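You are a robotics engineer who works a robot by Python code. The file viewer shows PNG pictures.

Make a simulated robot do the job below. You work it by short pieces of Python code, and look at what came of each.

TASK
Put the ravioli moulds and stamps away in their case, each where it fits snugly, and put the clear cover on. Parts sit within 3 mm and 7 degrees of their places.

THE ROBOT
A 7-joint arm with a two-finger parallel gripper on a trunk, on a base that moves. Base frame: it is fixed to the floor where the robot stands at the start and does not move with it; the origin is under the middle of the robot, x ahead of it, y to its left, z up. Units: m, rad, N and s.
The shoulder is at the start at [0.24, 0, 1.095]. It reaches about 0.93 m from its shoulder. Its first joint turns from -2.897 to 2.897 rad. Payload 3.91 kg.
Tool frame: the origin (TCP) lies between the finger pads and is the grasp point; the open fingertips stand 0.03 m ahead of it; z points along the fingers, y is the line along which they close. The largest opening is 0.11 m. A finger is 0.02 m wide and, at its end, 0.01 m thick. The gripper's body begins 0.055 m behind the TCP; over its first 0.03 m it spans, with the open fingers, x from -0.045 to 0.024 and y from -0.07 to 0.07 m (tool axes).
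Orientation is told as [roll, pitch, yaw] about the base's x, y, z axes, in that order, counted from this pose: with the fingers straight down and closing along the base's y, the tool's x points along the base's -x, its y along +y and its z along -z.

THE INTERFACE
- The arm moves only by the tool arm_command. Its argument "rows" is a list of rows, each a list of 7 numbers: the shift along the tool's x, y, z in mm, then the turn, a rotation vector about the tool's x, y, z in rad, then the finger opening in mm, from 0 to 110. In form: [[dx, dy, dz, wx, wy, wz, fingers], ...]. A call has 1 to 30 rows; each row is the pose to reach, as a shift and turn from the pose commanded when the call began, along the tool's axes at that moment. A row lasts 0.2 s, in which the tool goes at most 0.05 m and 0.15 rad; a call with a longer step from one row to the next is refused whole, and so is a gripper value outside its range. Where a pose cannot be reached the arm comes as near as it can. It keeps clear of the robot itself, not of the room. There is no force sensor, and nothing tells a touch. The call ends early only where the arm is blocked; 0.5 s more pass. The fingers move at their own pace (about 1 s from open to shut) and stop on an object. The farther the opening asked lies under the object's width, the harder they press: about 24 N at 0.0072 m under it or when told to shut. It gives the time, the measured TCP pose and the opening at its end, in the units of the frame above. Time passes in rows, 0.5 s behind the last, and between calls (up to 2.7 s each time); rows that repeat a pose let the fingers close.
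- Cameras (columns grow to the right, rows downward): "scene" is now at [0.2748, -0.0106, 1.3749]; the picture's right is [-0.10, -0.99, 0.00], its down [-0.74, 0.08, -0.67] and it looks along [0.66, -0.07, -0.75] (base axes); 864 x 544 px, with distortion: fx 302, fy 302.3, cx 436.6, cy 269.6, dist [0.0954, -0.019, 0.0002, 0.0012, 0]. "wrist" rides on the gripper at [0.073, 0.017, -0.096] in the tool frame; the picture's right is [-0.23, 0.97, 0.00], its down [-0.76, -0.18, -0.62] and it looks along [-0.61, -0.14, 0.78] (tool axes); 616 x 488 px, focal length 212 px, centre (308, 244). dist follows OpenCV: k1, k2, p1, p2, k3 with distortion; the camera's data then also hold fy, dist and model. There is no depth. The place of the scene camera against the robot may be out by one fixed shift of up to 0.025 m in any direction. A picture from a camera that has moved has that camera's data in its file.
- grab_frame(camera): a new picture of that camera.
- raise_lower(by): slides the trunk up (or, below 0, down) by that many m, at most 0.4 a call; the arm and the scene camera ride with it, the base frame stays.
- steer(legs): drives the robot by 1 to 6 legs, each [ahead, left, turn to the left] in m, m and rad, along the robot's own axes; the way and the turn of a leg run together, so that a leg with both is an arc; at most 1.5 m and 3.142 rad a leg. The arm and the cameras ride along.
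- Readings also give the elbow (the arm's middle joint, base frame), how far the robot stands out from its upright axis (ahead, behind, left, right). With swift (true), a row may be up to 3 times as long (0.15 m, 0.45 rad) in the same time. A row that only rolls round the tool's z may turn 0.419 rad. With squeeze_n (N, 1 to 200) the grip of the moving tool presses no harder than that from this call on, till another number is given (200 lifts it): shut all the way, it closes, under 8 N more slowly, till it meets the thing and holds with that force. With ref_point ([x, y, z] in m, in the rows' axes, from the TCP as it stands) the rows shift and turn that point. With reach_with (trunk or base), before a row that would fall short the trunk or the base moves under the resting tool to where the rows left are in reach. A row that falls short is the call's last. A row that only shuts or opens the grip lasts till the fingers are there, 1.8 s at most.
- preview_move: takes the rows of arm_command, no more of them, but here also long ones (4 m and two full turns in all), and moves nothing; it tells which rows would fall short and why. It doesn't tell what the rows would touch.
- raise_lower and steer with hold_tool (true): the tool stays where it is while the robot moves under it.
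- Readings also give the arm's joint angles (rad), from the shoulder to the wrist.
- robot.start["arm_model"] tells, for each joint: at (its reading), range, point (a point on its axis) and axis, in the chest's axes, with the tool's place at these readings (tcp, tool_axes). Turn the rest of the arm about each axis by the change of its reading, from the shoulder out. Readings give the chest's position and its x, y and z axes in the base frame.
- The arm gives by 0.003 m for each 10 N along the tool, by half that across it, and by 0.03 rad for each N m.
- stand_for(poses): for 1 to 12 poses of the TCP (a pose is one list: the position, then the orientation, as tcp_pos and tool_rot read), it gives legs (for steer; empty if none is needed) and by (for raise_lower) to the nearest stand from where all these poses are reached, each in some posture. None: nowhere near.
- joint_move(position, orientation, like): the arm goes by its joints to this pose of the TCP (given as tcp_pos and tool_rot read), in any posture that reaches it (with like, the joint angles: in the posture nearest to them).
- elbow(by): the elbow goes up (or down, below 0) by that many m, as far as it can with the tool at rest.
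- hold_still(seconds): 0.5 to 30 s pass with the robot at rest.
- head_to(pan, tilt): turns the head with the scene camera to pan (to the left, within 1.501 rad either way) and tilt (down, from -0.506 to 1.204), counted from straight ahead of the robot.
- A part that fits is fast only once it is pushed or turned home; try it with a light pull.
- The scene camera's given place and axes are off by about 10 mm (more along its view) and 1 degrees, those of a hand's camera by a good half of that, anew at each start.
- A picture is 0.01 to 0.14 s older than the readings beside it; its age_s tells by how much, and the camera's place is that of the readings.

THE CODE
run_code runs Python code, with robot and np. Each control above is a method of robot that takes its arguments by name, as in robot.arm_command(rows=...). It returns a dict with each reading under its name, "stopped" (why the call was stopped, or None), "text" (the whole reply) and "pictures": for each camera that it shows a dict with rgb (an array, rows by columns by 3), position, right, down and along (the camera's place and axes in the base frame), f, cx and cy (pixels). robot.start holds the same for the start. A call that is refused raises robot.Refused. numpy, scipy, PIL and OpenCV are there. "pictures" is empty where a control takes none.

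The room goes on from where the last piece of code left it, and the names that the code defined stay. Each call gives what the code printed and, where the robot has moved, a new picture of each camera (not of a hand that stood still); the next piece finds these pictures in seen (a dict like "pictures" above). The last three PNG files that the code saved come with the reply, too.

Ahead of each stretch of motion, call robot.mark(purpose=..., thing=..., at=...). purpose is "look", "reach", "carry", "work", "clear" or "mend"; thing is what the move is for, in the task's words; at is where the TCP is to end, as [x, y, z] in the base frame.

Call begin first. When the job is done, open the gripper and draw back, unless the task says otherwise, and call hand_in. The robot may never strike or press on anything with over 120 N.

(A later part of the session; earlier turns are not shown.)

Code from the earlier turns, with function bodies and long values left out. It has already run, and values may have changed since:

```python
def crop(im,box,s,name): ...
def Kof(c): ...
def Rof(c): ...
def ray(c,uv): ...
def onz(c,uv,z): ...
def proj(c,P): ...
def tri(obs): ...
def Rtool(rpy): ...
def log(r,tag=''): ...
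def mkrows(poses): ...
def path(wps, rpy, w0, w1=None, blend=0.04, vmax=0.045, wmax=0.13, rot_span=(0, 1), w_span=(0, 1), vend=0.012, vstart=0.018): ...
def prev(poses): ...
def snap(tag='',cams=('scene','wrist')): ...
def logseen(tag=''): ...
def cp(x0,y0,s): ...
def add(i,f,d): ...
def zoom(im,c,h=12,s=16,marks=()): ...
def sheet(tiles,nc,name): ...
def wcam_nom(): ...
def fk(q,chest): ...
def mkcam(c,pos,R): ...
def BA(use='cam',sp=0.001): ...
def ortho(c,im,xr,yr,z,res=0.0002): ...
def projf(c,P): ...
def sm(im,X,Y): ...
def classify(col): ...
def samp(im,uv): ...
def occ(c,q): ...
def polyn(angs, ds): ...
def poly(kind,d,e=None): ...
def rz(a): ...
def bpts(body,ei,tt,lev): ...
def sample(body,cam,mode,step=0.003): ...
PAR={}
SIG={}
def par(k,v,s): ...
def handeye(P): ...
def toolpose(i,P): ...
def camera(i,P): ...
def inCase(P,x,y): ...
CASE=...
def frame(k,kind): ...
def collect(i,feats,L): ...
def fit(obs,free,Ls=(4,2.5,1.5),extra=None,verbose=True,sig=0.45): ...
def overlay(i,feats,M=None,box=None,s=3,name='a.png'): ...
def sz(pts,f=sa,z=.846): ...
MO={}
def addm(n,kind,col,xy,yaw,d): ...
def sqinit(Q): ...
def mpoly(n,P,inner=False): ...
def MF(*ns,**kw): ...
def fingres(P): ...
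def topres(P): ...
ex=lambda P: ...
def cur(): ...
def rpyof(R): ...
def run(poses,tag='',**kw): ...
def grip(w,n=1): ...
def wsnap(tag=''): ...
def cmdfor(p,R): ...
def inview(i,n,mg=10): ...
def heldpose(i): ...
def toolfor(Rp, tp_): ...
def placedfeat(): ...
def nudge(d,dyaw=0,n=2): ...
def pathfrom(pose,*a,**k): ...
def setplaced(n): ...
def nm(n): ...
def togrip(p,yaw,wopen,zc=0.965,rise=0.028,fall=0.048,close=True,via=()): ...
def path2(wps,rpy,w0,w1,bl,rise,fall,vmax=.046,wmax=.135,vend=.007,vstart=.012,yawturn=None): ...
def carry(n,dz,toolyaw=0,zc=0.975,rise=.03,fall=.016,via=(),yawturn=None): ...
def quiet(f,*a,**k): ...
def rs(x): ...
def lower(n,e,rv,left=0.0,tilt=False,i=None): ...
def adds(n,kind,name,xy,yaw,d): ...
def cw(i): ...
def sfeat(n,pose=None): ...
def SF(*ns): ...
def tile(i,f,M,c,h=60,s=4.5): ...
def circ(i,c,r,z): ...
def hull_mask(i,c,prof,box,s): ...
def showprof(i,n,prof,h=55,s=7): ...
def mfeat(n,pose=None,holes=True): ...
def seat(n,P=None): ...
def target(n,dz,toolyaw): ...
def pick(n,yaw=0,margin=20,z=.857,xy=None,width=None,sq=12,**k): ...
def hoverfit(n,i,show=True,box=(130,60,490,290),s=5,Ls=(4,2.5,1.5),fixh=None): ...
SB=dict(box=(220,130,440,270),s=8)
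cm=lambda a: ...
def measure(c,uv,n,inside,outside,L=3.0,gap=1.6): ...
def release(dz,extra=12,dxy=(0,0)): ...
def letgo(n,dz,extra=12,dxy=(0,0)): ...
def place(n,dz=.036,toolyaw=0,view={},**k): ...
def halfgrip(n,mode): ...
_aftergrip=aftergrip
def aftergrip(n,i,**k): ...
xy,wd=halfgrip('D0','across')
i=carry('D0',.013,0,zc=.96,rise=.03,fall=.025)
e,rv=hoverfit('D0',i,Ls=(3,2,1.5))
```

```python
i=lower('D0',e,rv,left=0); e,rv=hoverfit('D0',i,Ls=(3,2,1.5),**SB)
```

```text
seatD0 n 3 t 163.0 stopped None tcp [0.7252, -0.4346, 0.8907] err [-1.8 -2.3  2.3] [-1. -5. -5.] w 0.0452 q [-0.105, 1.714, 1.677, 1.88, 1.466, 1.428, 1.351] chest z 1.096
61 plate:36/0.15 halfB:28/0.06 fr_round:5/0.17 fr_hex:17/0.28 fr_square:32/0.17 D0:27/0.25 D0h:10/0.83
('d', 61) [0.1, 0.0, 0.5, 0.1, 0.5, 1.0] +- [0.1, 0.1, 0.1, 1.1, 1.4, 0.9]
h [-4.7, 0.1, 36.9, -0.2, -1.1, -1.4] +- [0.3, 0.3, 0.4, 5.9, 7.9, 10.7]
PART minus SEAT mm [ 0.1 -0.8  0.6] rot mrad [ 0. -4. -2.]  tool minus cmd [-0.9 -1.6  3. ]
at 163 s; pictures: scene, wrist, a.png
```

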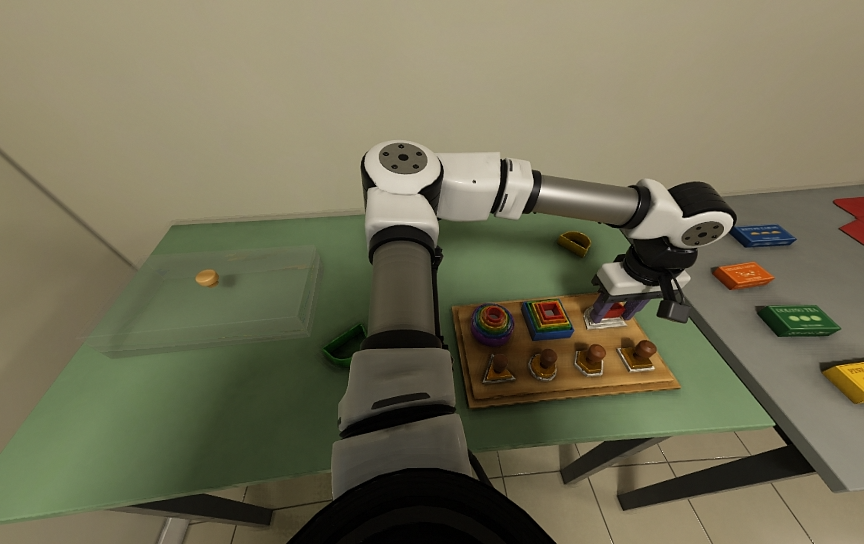

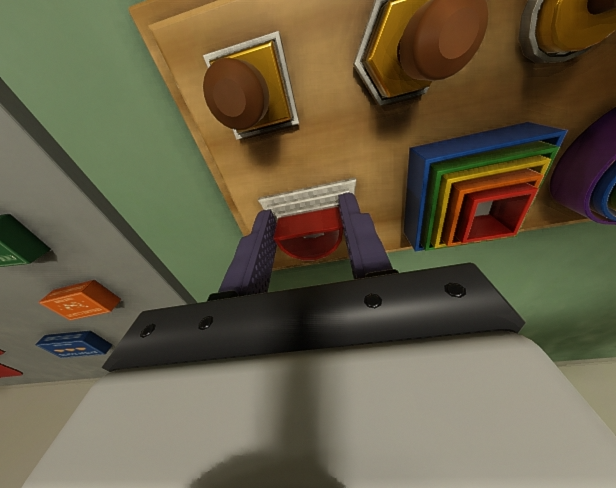

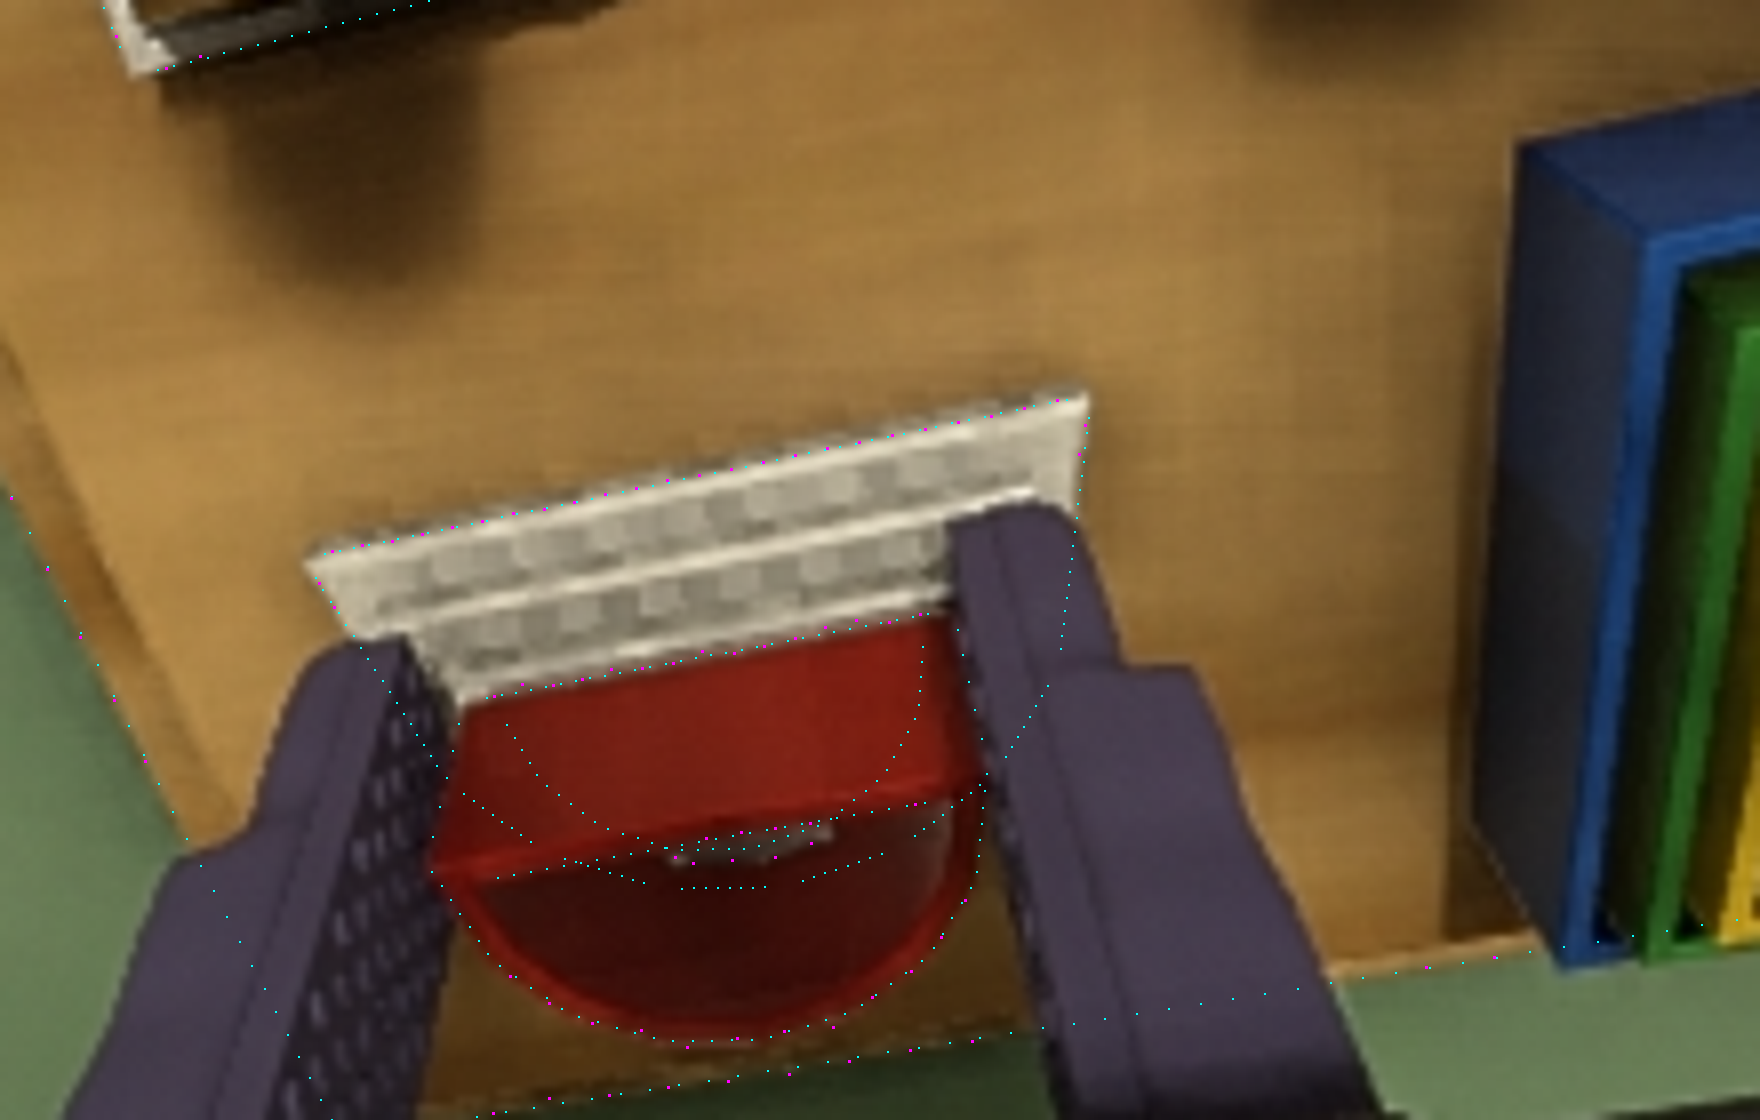

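```python
OFF={'p':np.array([-.001,-.001,.0018]),'r':np.array([-.001,0,-.002])}
letgo('D0',0)
xy,wd=halfgrip('D1','across'); print(xy,wd)
i=pick('D1',yaw=PAR['D1'][2],xy=xy,width=wd,rise=.038,zc=.965,z=.8565); aftergrip('D1',i,**SB)
```

```text
openD0 n 1 t 163.8 stopped None tcp [0.7256, -0.4334, 0.8907] err [-1.4 -1.1  2.3] [-1.  0. -4.] w 0.0573 q [-0.105, 1.71, 1.677, 1.878, 1.464, 1.428, 1.354] chest z 1.0959
[ 0.86223027 -0.06726842] 58.16520293813243
gripD1 n 18 t 169.2 stopped None tcp [0.8639, -0.0662, 0.8546] err [ 0.7  0.1 -0.1] [-2.  3. -6.] w 0.0574 q [-0.97, 1.721, 1.773, 1.937, 1.496, 1.33, 0.607] chest z 1.0959
62 D1:42/0.21 D1h:12/0.28 D3:6/0.30
('d', 62) [-0.7, -0.4, -0.3, 0.7, 0.3, 0.7] +- [0.7, 0.7, 0.6, 1.7, 1.7, 1.8]
D1 [863.0, -60.5, 1610.2] +- [0.7, 0.8, 8.2]
D1_d [7.5] +- [0.1]
D3 [733.7, 55.7, -2519.2] +- [0.8, 0.9, 19.4]
in hand [-6.   0.1 35.2  0.   0.   0. ] yaw 0.018
at 169 s; pictures: scene, wrist, a.png
```

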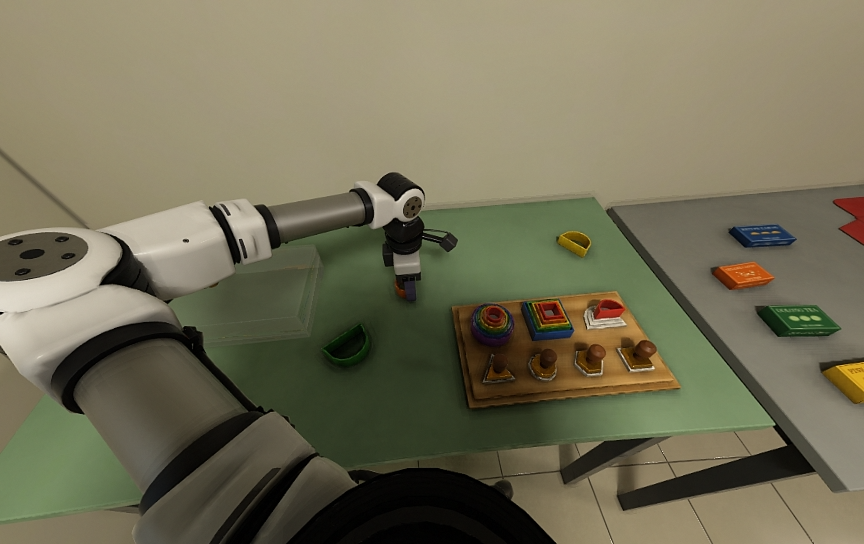

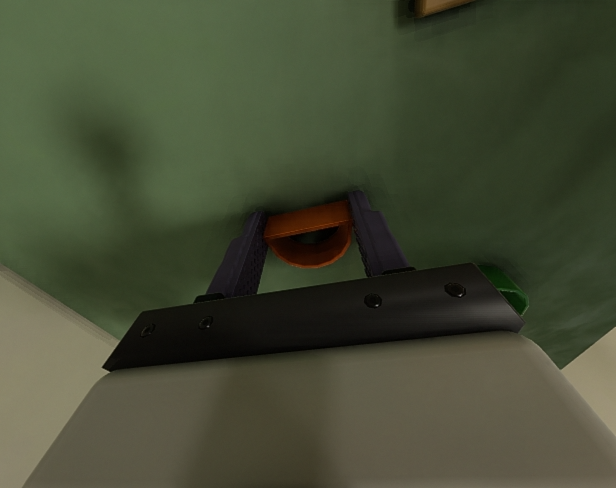

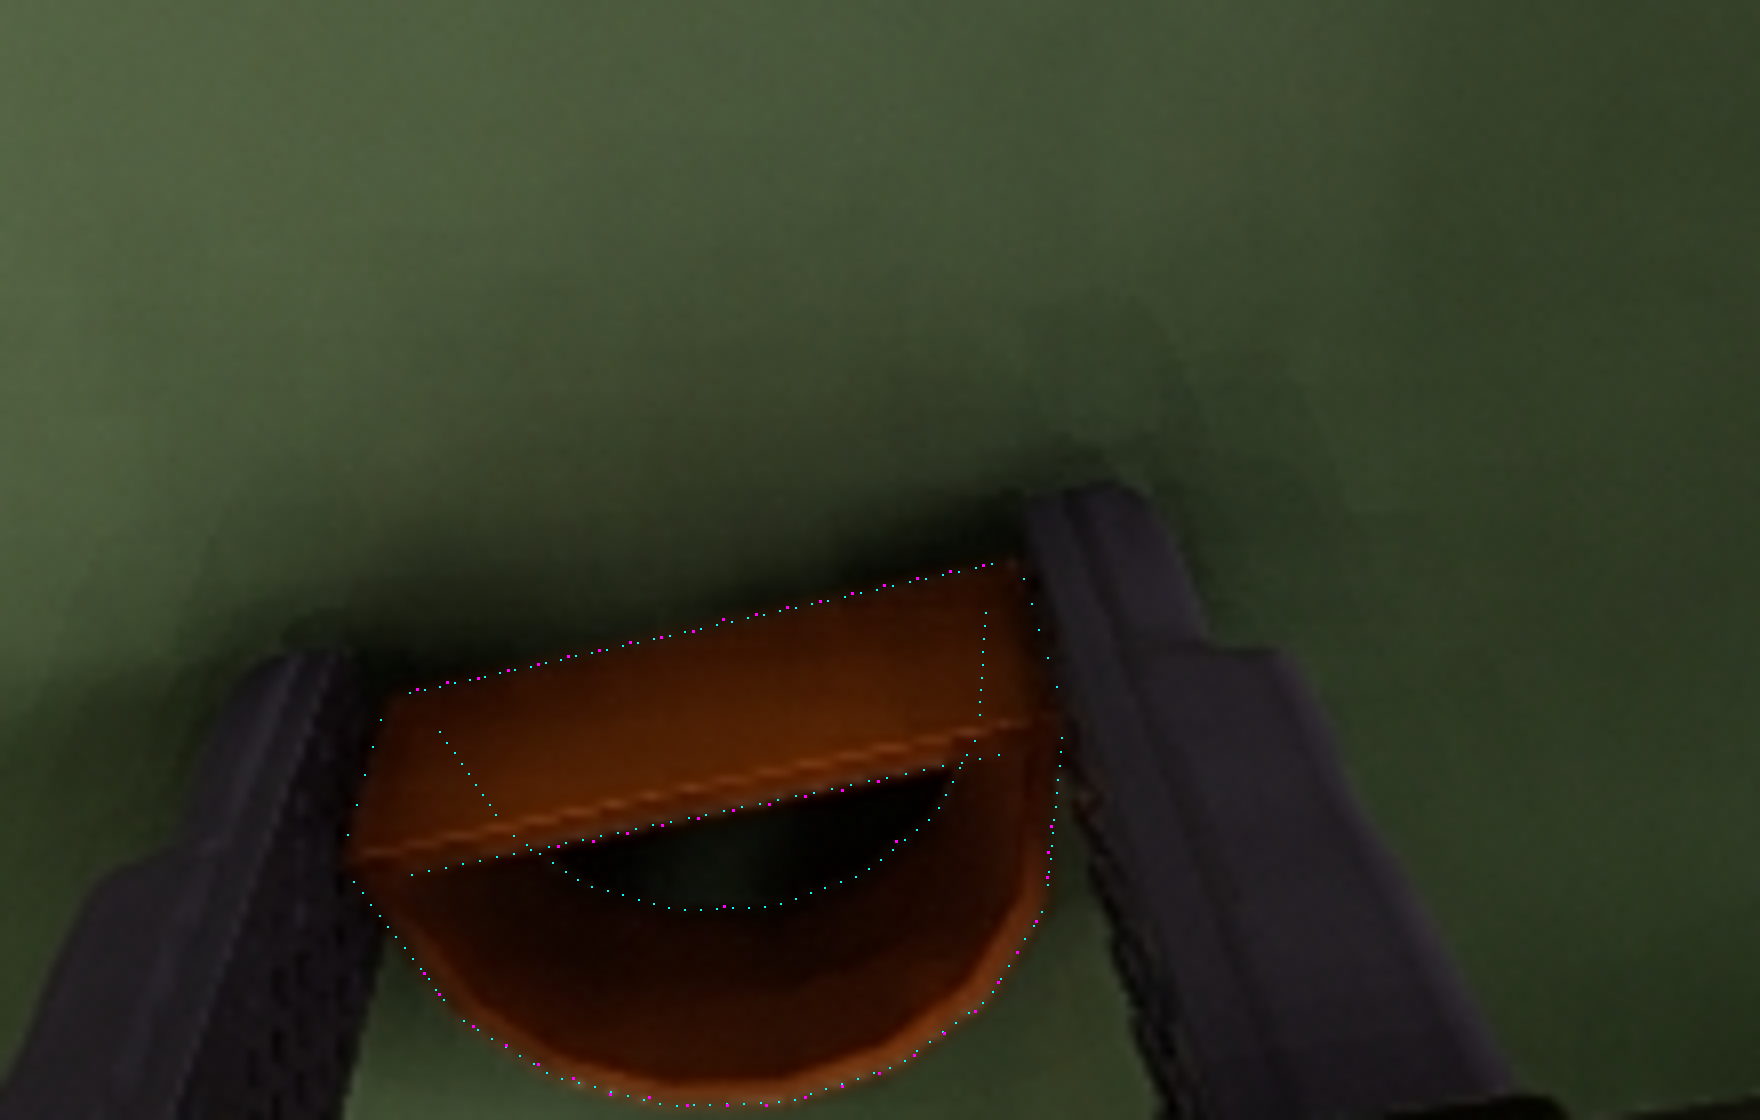

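```python
e,rv=place('D1',dz=.037,zc=.965,rise=.035,fall=.02,view=SB)
```

```text
hoverD1 n 16 t 172.8 stopped None tcp [0.7263, -0.4328, 0.9237] err [ 0.6 -0.6  4.2] [-6. -1. -3.] w 0.0576 q [-0.115, 1.747, 1.616, 1.878, 1.417, 1.473, 1.388] chest z 1.0959
63 plate:40/0.19 halfB:42/0.09 fr_round:7/0.38 fr_hex:22/0.12 fr_square:34/0.22 D1:28/0.12 D1h:25/0.27
('d', 63) [0.1, 0.1, 0.3, -0.4, -0.7, 0.8] +- [0.1, 0.1, 0.2, 1.3, 1.5, 0.9]
h [-5.9, 0.0, 35.1, 0.2, -10.5, 0.3] +- [0.3, 0.2, 0.4, 5.3, 5.7, 8.4]
PART minus SEAT mm [ 1.2 -0.3 40.1] rot mrad [ -5. -11.  -1.]  tool minus cmd [ 0.3 -1.   4.7]
seatD1 n 5 t 174.0 stopped None tcp [0.7235, -0.4333, 0.885] err [-1.6 -1.4  4.5] [-4. -2. -3.] w 0.0576 q [-0.105, 1.7, 1.684, 1.885, 1.484, 1.424, 1.372] chest z 1.0962
64 plate:38/0.19 halfB:24/0.07 fr_round:5/0.24 fr_hex:17/0.15 fr_square:31/0.24 D1:31/0.15 D1h:1/0.34
('d', 64) [0.6, -0.3, 0.1, -0.0, 0.2, -0.1] +- [0.1, 0.1, 0.1, 1.1, 1.3, 0.9]
h [-5.8, -0.0, 35.2, 0.0, -2.2, 0.8] +- [0.3, 0.2, 0.4, 5.8, 9.4, 8.1]
PART minus SEAT mm [-0.7 -0.4  0.7] rot mrad [-3. -3.  1.]  tool minus cmd [-0.8 -1.4  4.4]
at 174 s; pictures: scene, wrist, a.png
```

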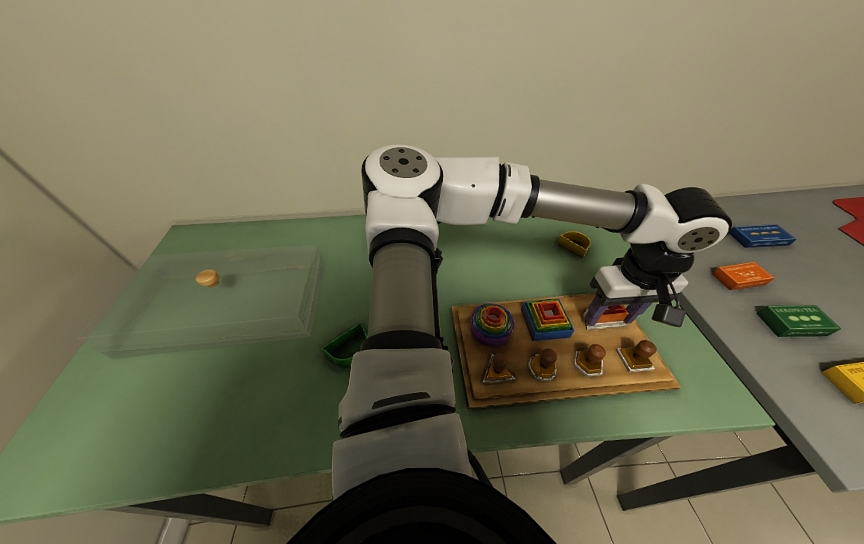

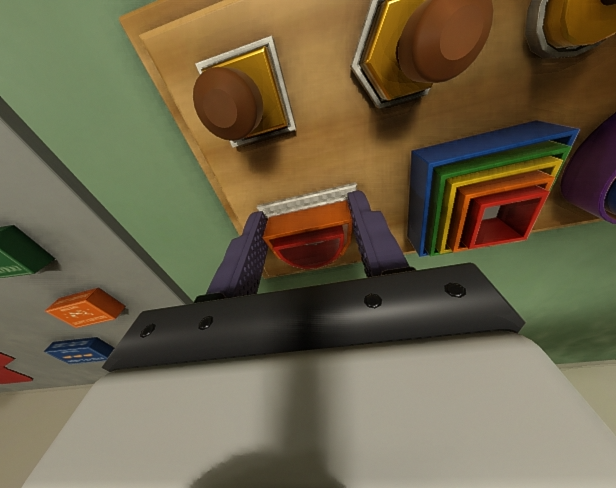

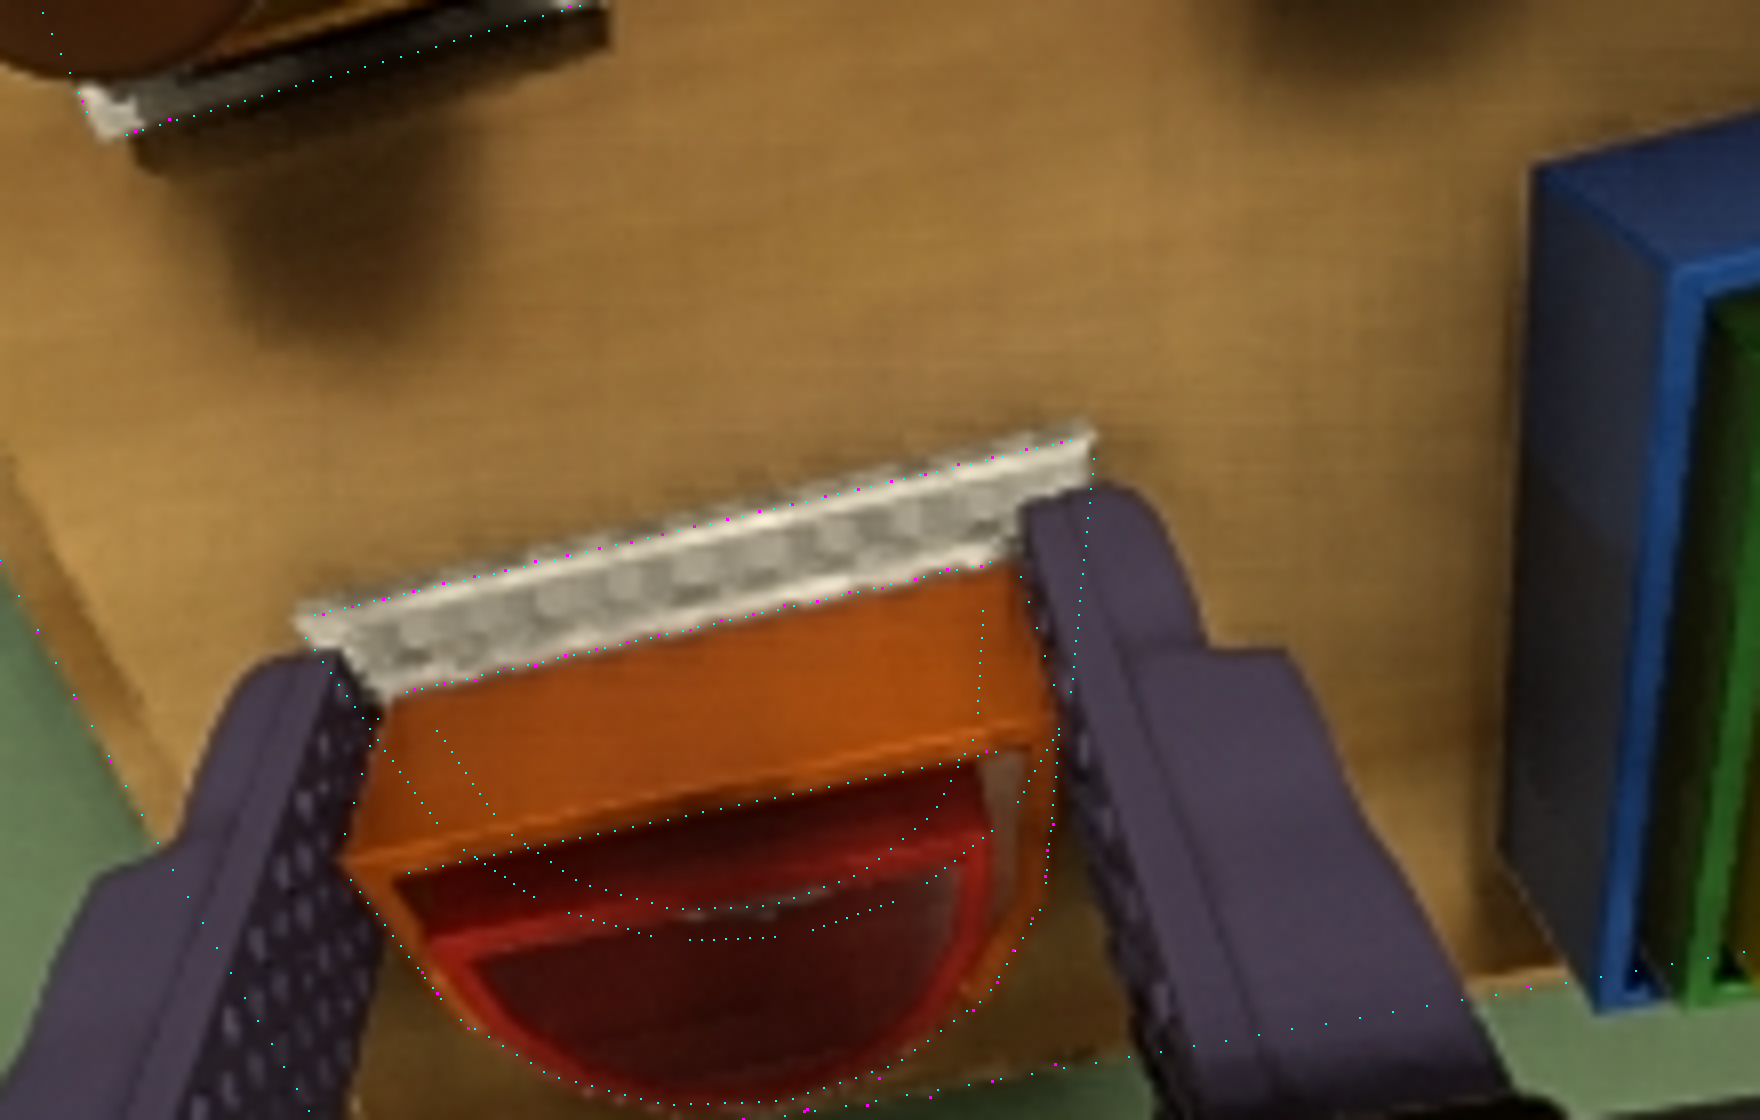

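```python
letgo('D1',0)
xy,wd=halfgrip('D2','depth'); print(xy,wd)
i=pick('D2',yaw=PAR['D2'][2]+np.pi/2,xy=xy,width=wd,rise=.036,zc=.95,z=.857); aftergrip('D2',i)
```

```text
openD1 n 1 t 174.9 stopped None tcp [0.7246, -0.4322, 0.8825] err [-0.5 -0.3  2. ] [-4. -2. -3.] w 0.0694 q [-0.105, 1.696, 1.688, 1.887, 1.489, 1.421, 1.37] chest z 1.0959
[ 0.95610713 -0.47746653] 45.18871450476038
gripD2 n 12 t 178.9 stopped None tcp [0.9566, -0.4766, 0.8571] err [-0.5 -0.1  1.9] [-4.  6. -5.] w 0.0446 q [0.201, 1.588, 1.731, 0.85, 1.445, 1.461, 1.482] chest z 1.0959
65 D2:44/0.09 D2h:19/0.10
('d', 65) [-0.0, -0.0, -0.0, -0.1, 0.1, 0.0] +- [0.8, 0.8, 0.6, 1.7, 1.8, 1.8]
D2 [950.6, -468.8, -953.3] +- [0.9, 0.8, 9.0]
D2_d [12.5] +- [0.2]
in hand [-0.4 10.1 37.8  0.   0.   0. ] yaw -1.571
at 179 s; pictures: scene, wrist, a.png
```

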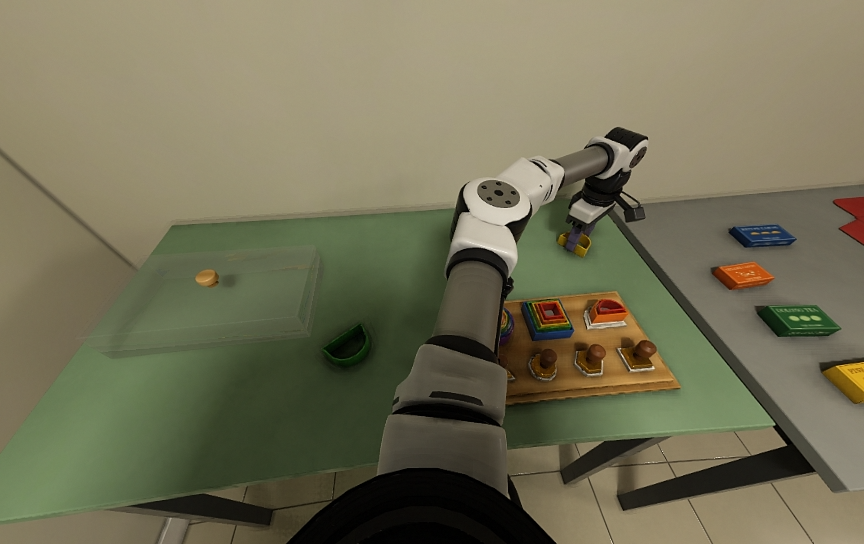

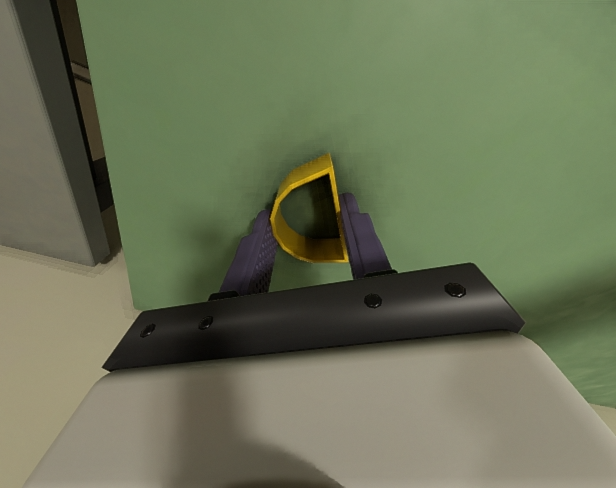

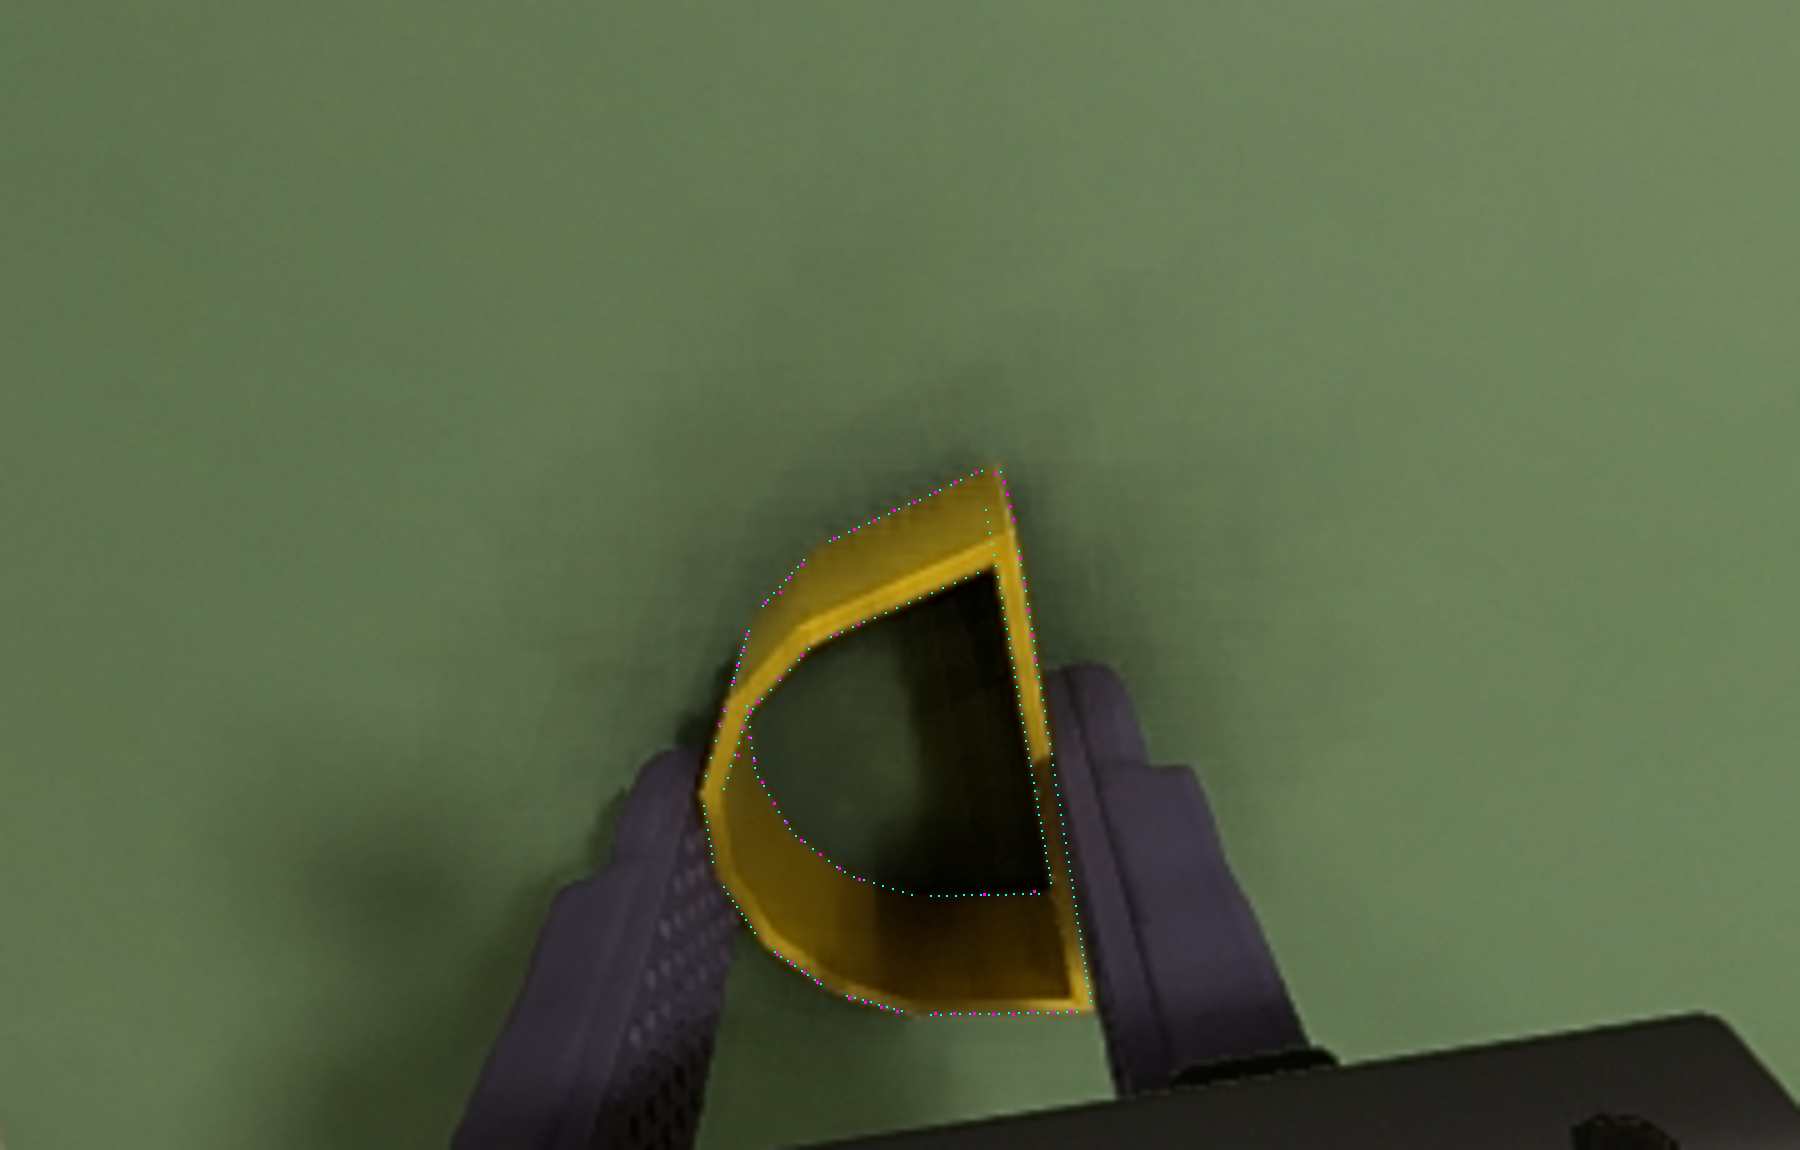

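```python
def pfeat(m): return mfeat(m,pose=lambda P,m=m:(rz(P[m][2]),np.r_[P[m][:2],seat(m,P)[1][2]]),holes=False)
M=fit({j:{**pfeat('S4'),**pfeat('R5')} for j in (60,61,63,64)},['S4'],Ls=(2.5,1.5)); print((PAR['S4'][:2]-seat('S4')[1][:2])*1000)
CASE.update(pfeat('S4'))
i=carry('D2',.037,0,zc=.96,rise=.035,fall=.02); e,rv=hoverfit('D2',i,Ls=(4,2,1.5),box=(0,0,616,300),s=3)
```

```text
60 S4:33/0.09 R5:26/0.28
61 S4:33/0.13 R5:18/0.47
63 S4:36/0.13 R5:24/0.26
64 S4:33/0.20 R5:14/0.41
S4 [737.1, -323.0, 14.1] +- [0.0, 0.2, 2.3]
[-0.45378753  0.88338049]
hoverD2 n 12 t 181.8 stopped None tcp [0.7399, -0.4319, 0.9189] err [-1.9 -0.   1.8] [-1.  5. -4.] w 0.0443 q [-0.113, 1.822, 1.693, 1.843, 1.356, 1.384, -0.143] chest z 1.0959
66 plate:53/0.16 halfB:28/0.20 fr_hex:20/0.12 fr_square:25/0.53 S4:6/0.70 D2:34/0.21 D2h:35/0.13
('d', 66) [0.7, -1.4, -0.3, -0.6, -1.7, 1.8] +- [0.2, 0.2, 0.2, 1.5, 1.5, 1.0]
h [-0.3, 10.0, 37.6, -1.3, 2.1, 9.3] +- [0.2, 0.2, 0.4, 3.7, 5.8, 6.0]
PART minus SEAT mm [ 0.8 -0.2 36.9] rot mrad [-2.  4.  7.]  tool minus cmd [-0.2 -1.1  1.5]
at 182 s; pictures: scene, wrist, a.png
```

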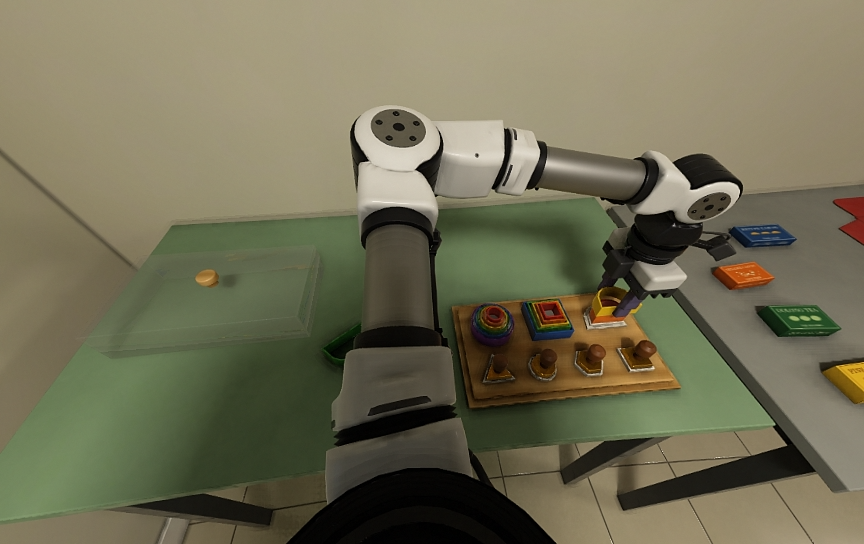

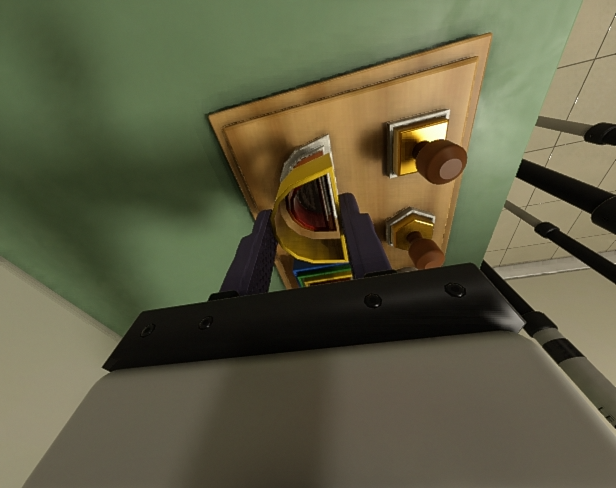

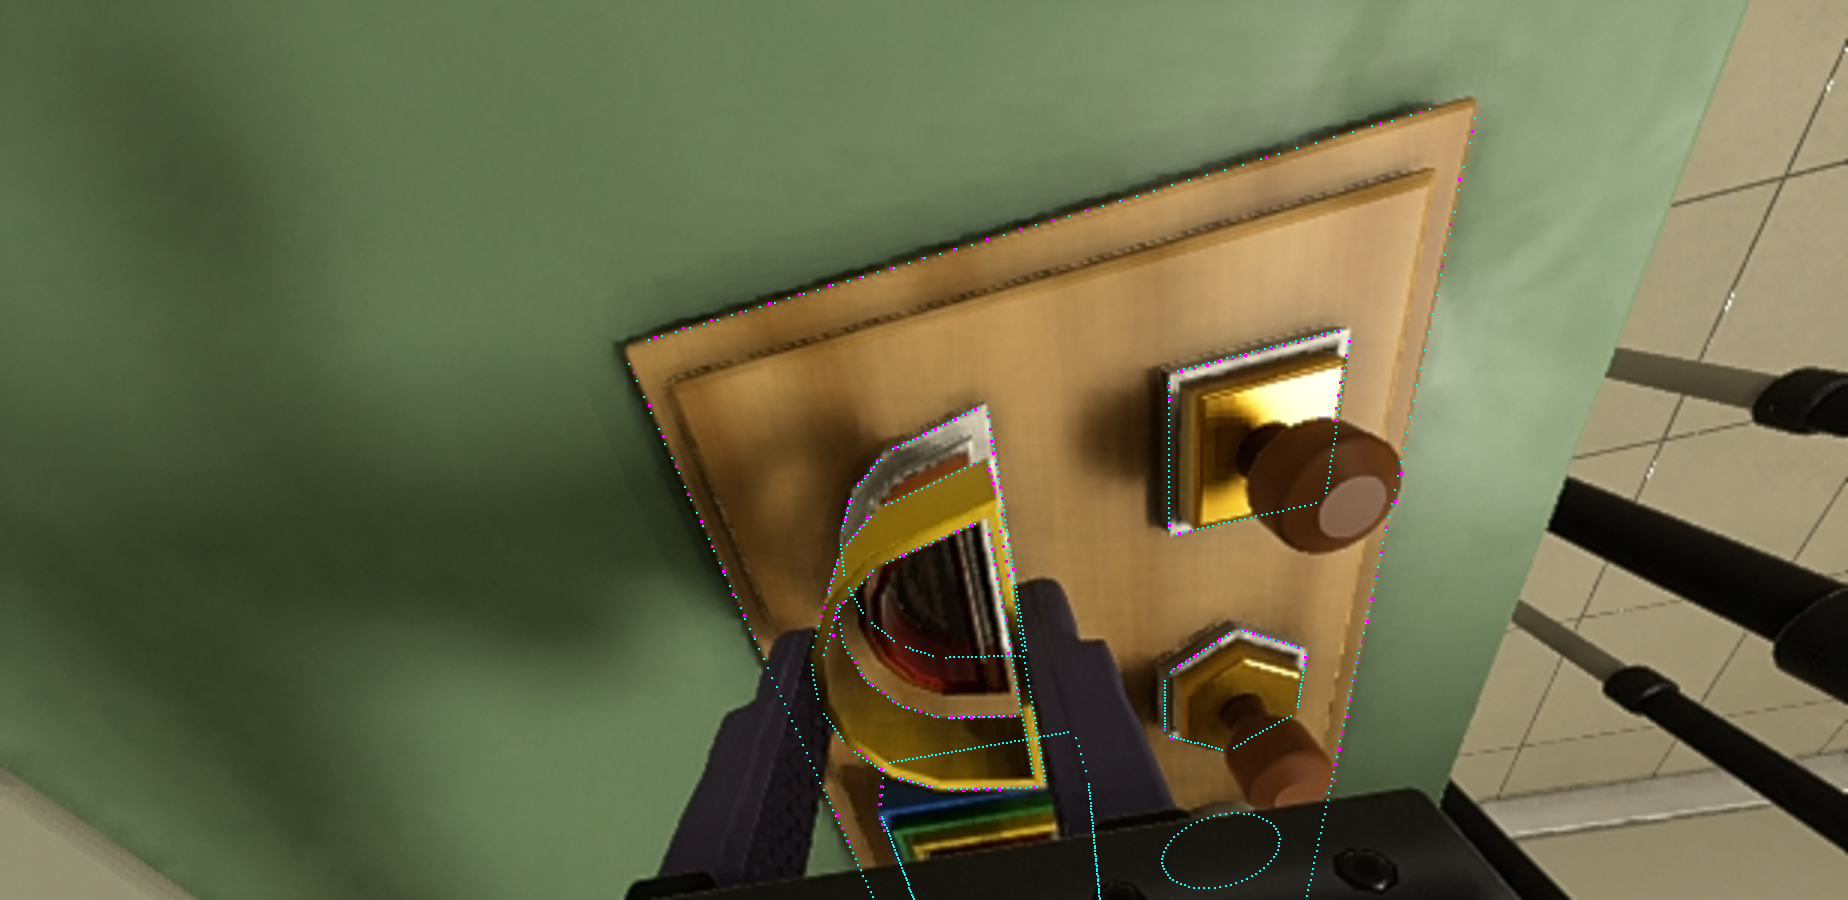

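```python
i=lower('D2',e,rv,left=-.0005); e,rv=hoverfit('D2',i,Ls=(3,2,1.5))
```

```text
seatD2 n 5 t 183.1 stopped None tcp [0.742, -0.4311, 0.8825] err [0.6 0.7 2.9] [ 1.  4. -5.] w 0.0443 q [-0.103, 1.777, 1.754, 1.847, 1.417, 1.337, -0.147] chest z 1.096
67 plate:43/0.13 halfB:27/0.27 fr_hex:18/0.10 fr_square:26/0.55 S4:4/0.57 D2:31/0.14 D2h:14/0.53
('d', 67) [-1.2, -1.2, -0.2, -0.2, -1.5, 0.5] +- [0.1, 0.1, 0.2, 1.5, 1.4, 0.9]
h [-0.3, 9.9, 37.7, 1.3, -0.8, 1.8] +- [0.2, 0.2, 0.4, 5.8, 7.7, 7.6]
PART minus SEAT mm [0.5 0.5 0.4] rot mrad [ 1.  1. -9.]  tool minus cmd [-0.2 -0.6  2.5]
at 183 s; pictures: scene, wrist, a.png
```

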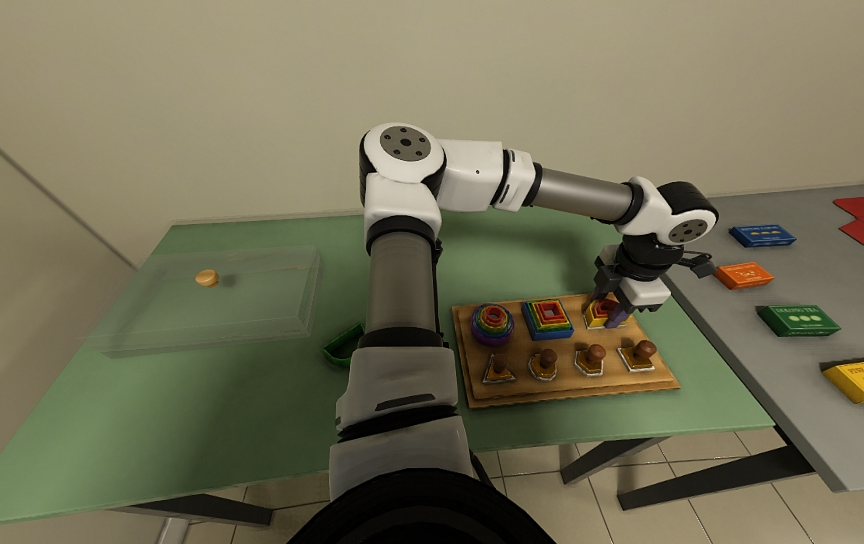

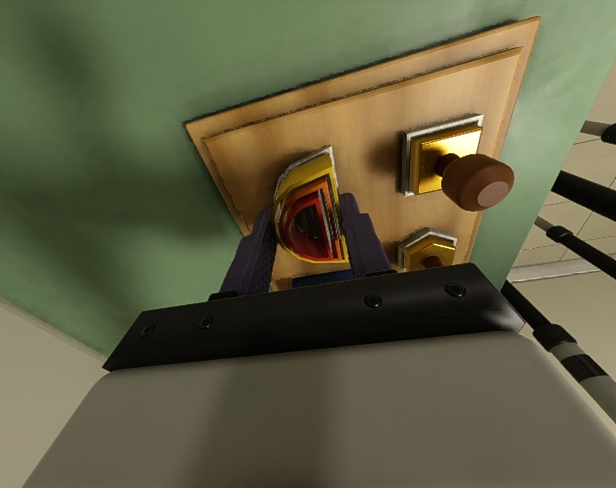

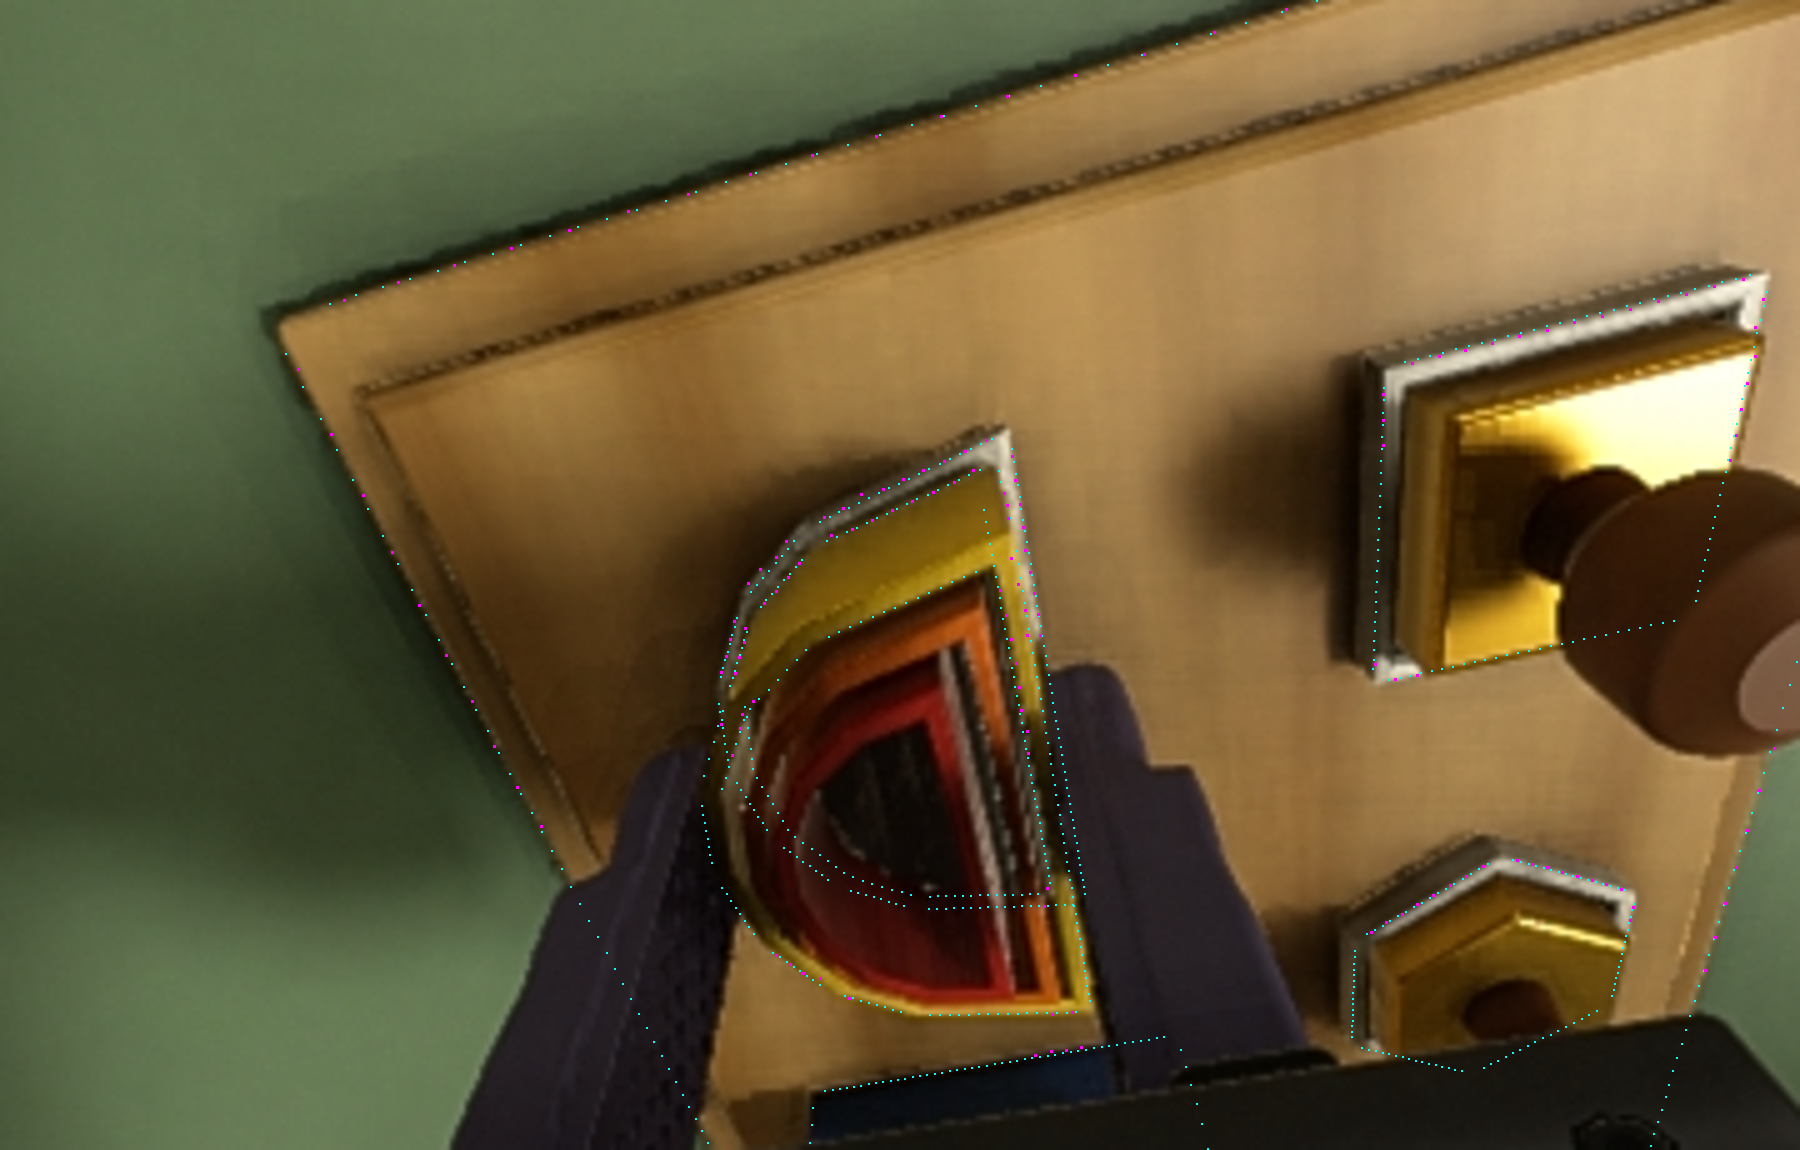

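```python
letgo('D2',0)
xy,wd=halfgrip('D3','across'); print(xy,wd)
i=pick('D3',yaw=PAR['D3'][2]+np.pi,xy=xy,width=wd,rise=.046,zc=.97,z=.857,sq=14); aftergrip('D3',i)
```

```text
openD2 n 1 t 184.1 stopped None tcp [0.7412, -0.4306, 0.8811] err [-0.2  1.2  1.5] [ 1.  2. -5.] w 0.0564 q [-0.101, 1.775, 1.754, 1.848, 1.419, 1.335, -0.148] chest z 1.0959
[0.74630261 0.06475936] 82.53527344989197
gripD3 n 19 t 189.2 stopped None tcp [0.7483, 0.0673, 0.8553] err [1.  1.5 0.1] [-1.  4. -3.] w 0.0817 q [-1.511, 1.545, 1.667, 2.229, 1.648, 1.513, 1.798] chest z 1.0959
68 D3:46/0.15 D3h:2/0.11
('d', 68) [0.0, 0.0, -0.0, -0.0, 0.1, -0.0] +- [0.8, 0.8, 0.7, 1.8, 1.8, 1.8]
D3 [732.7, 55.6, -2518.6] +- [0.8, 0.8, 7.2]
D3_d [17.5] +- [0.2]
in hand [20.  -0.2 35.3  0.   0.   0. ] yaw -3.14
at 189 s; pictures: scene, wrist, a.png
```

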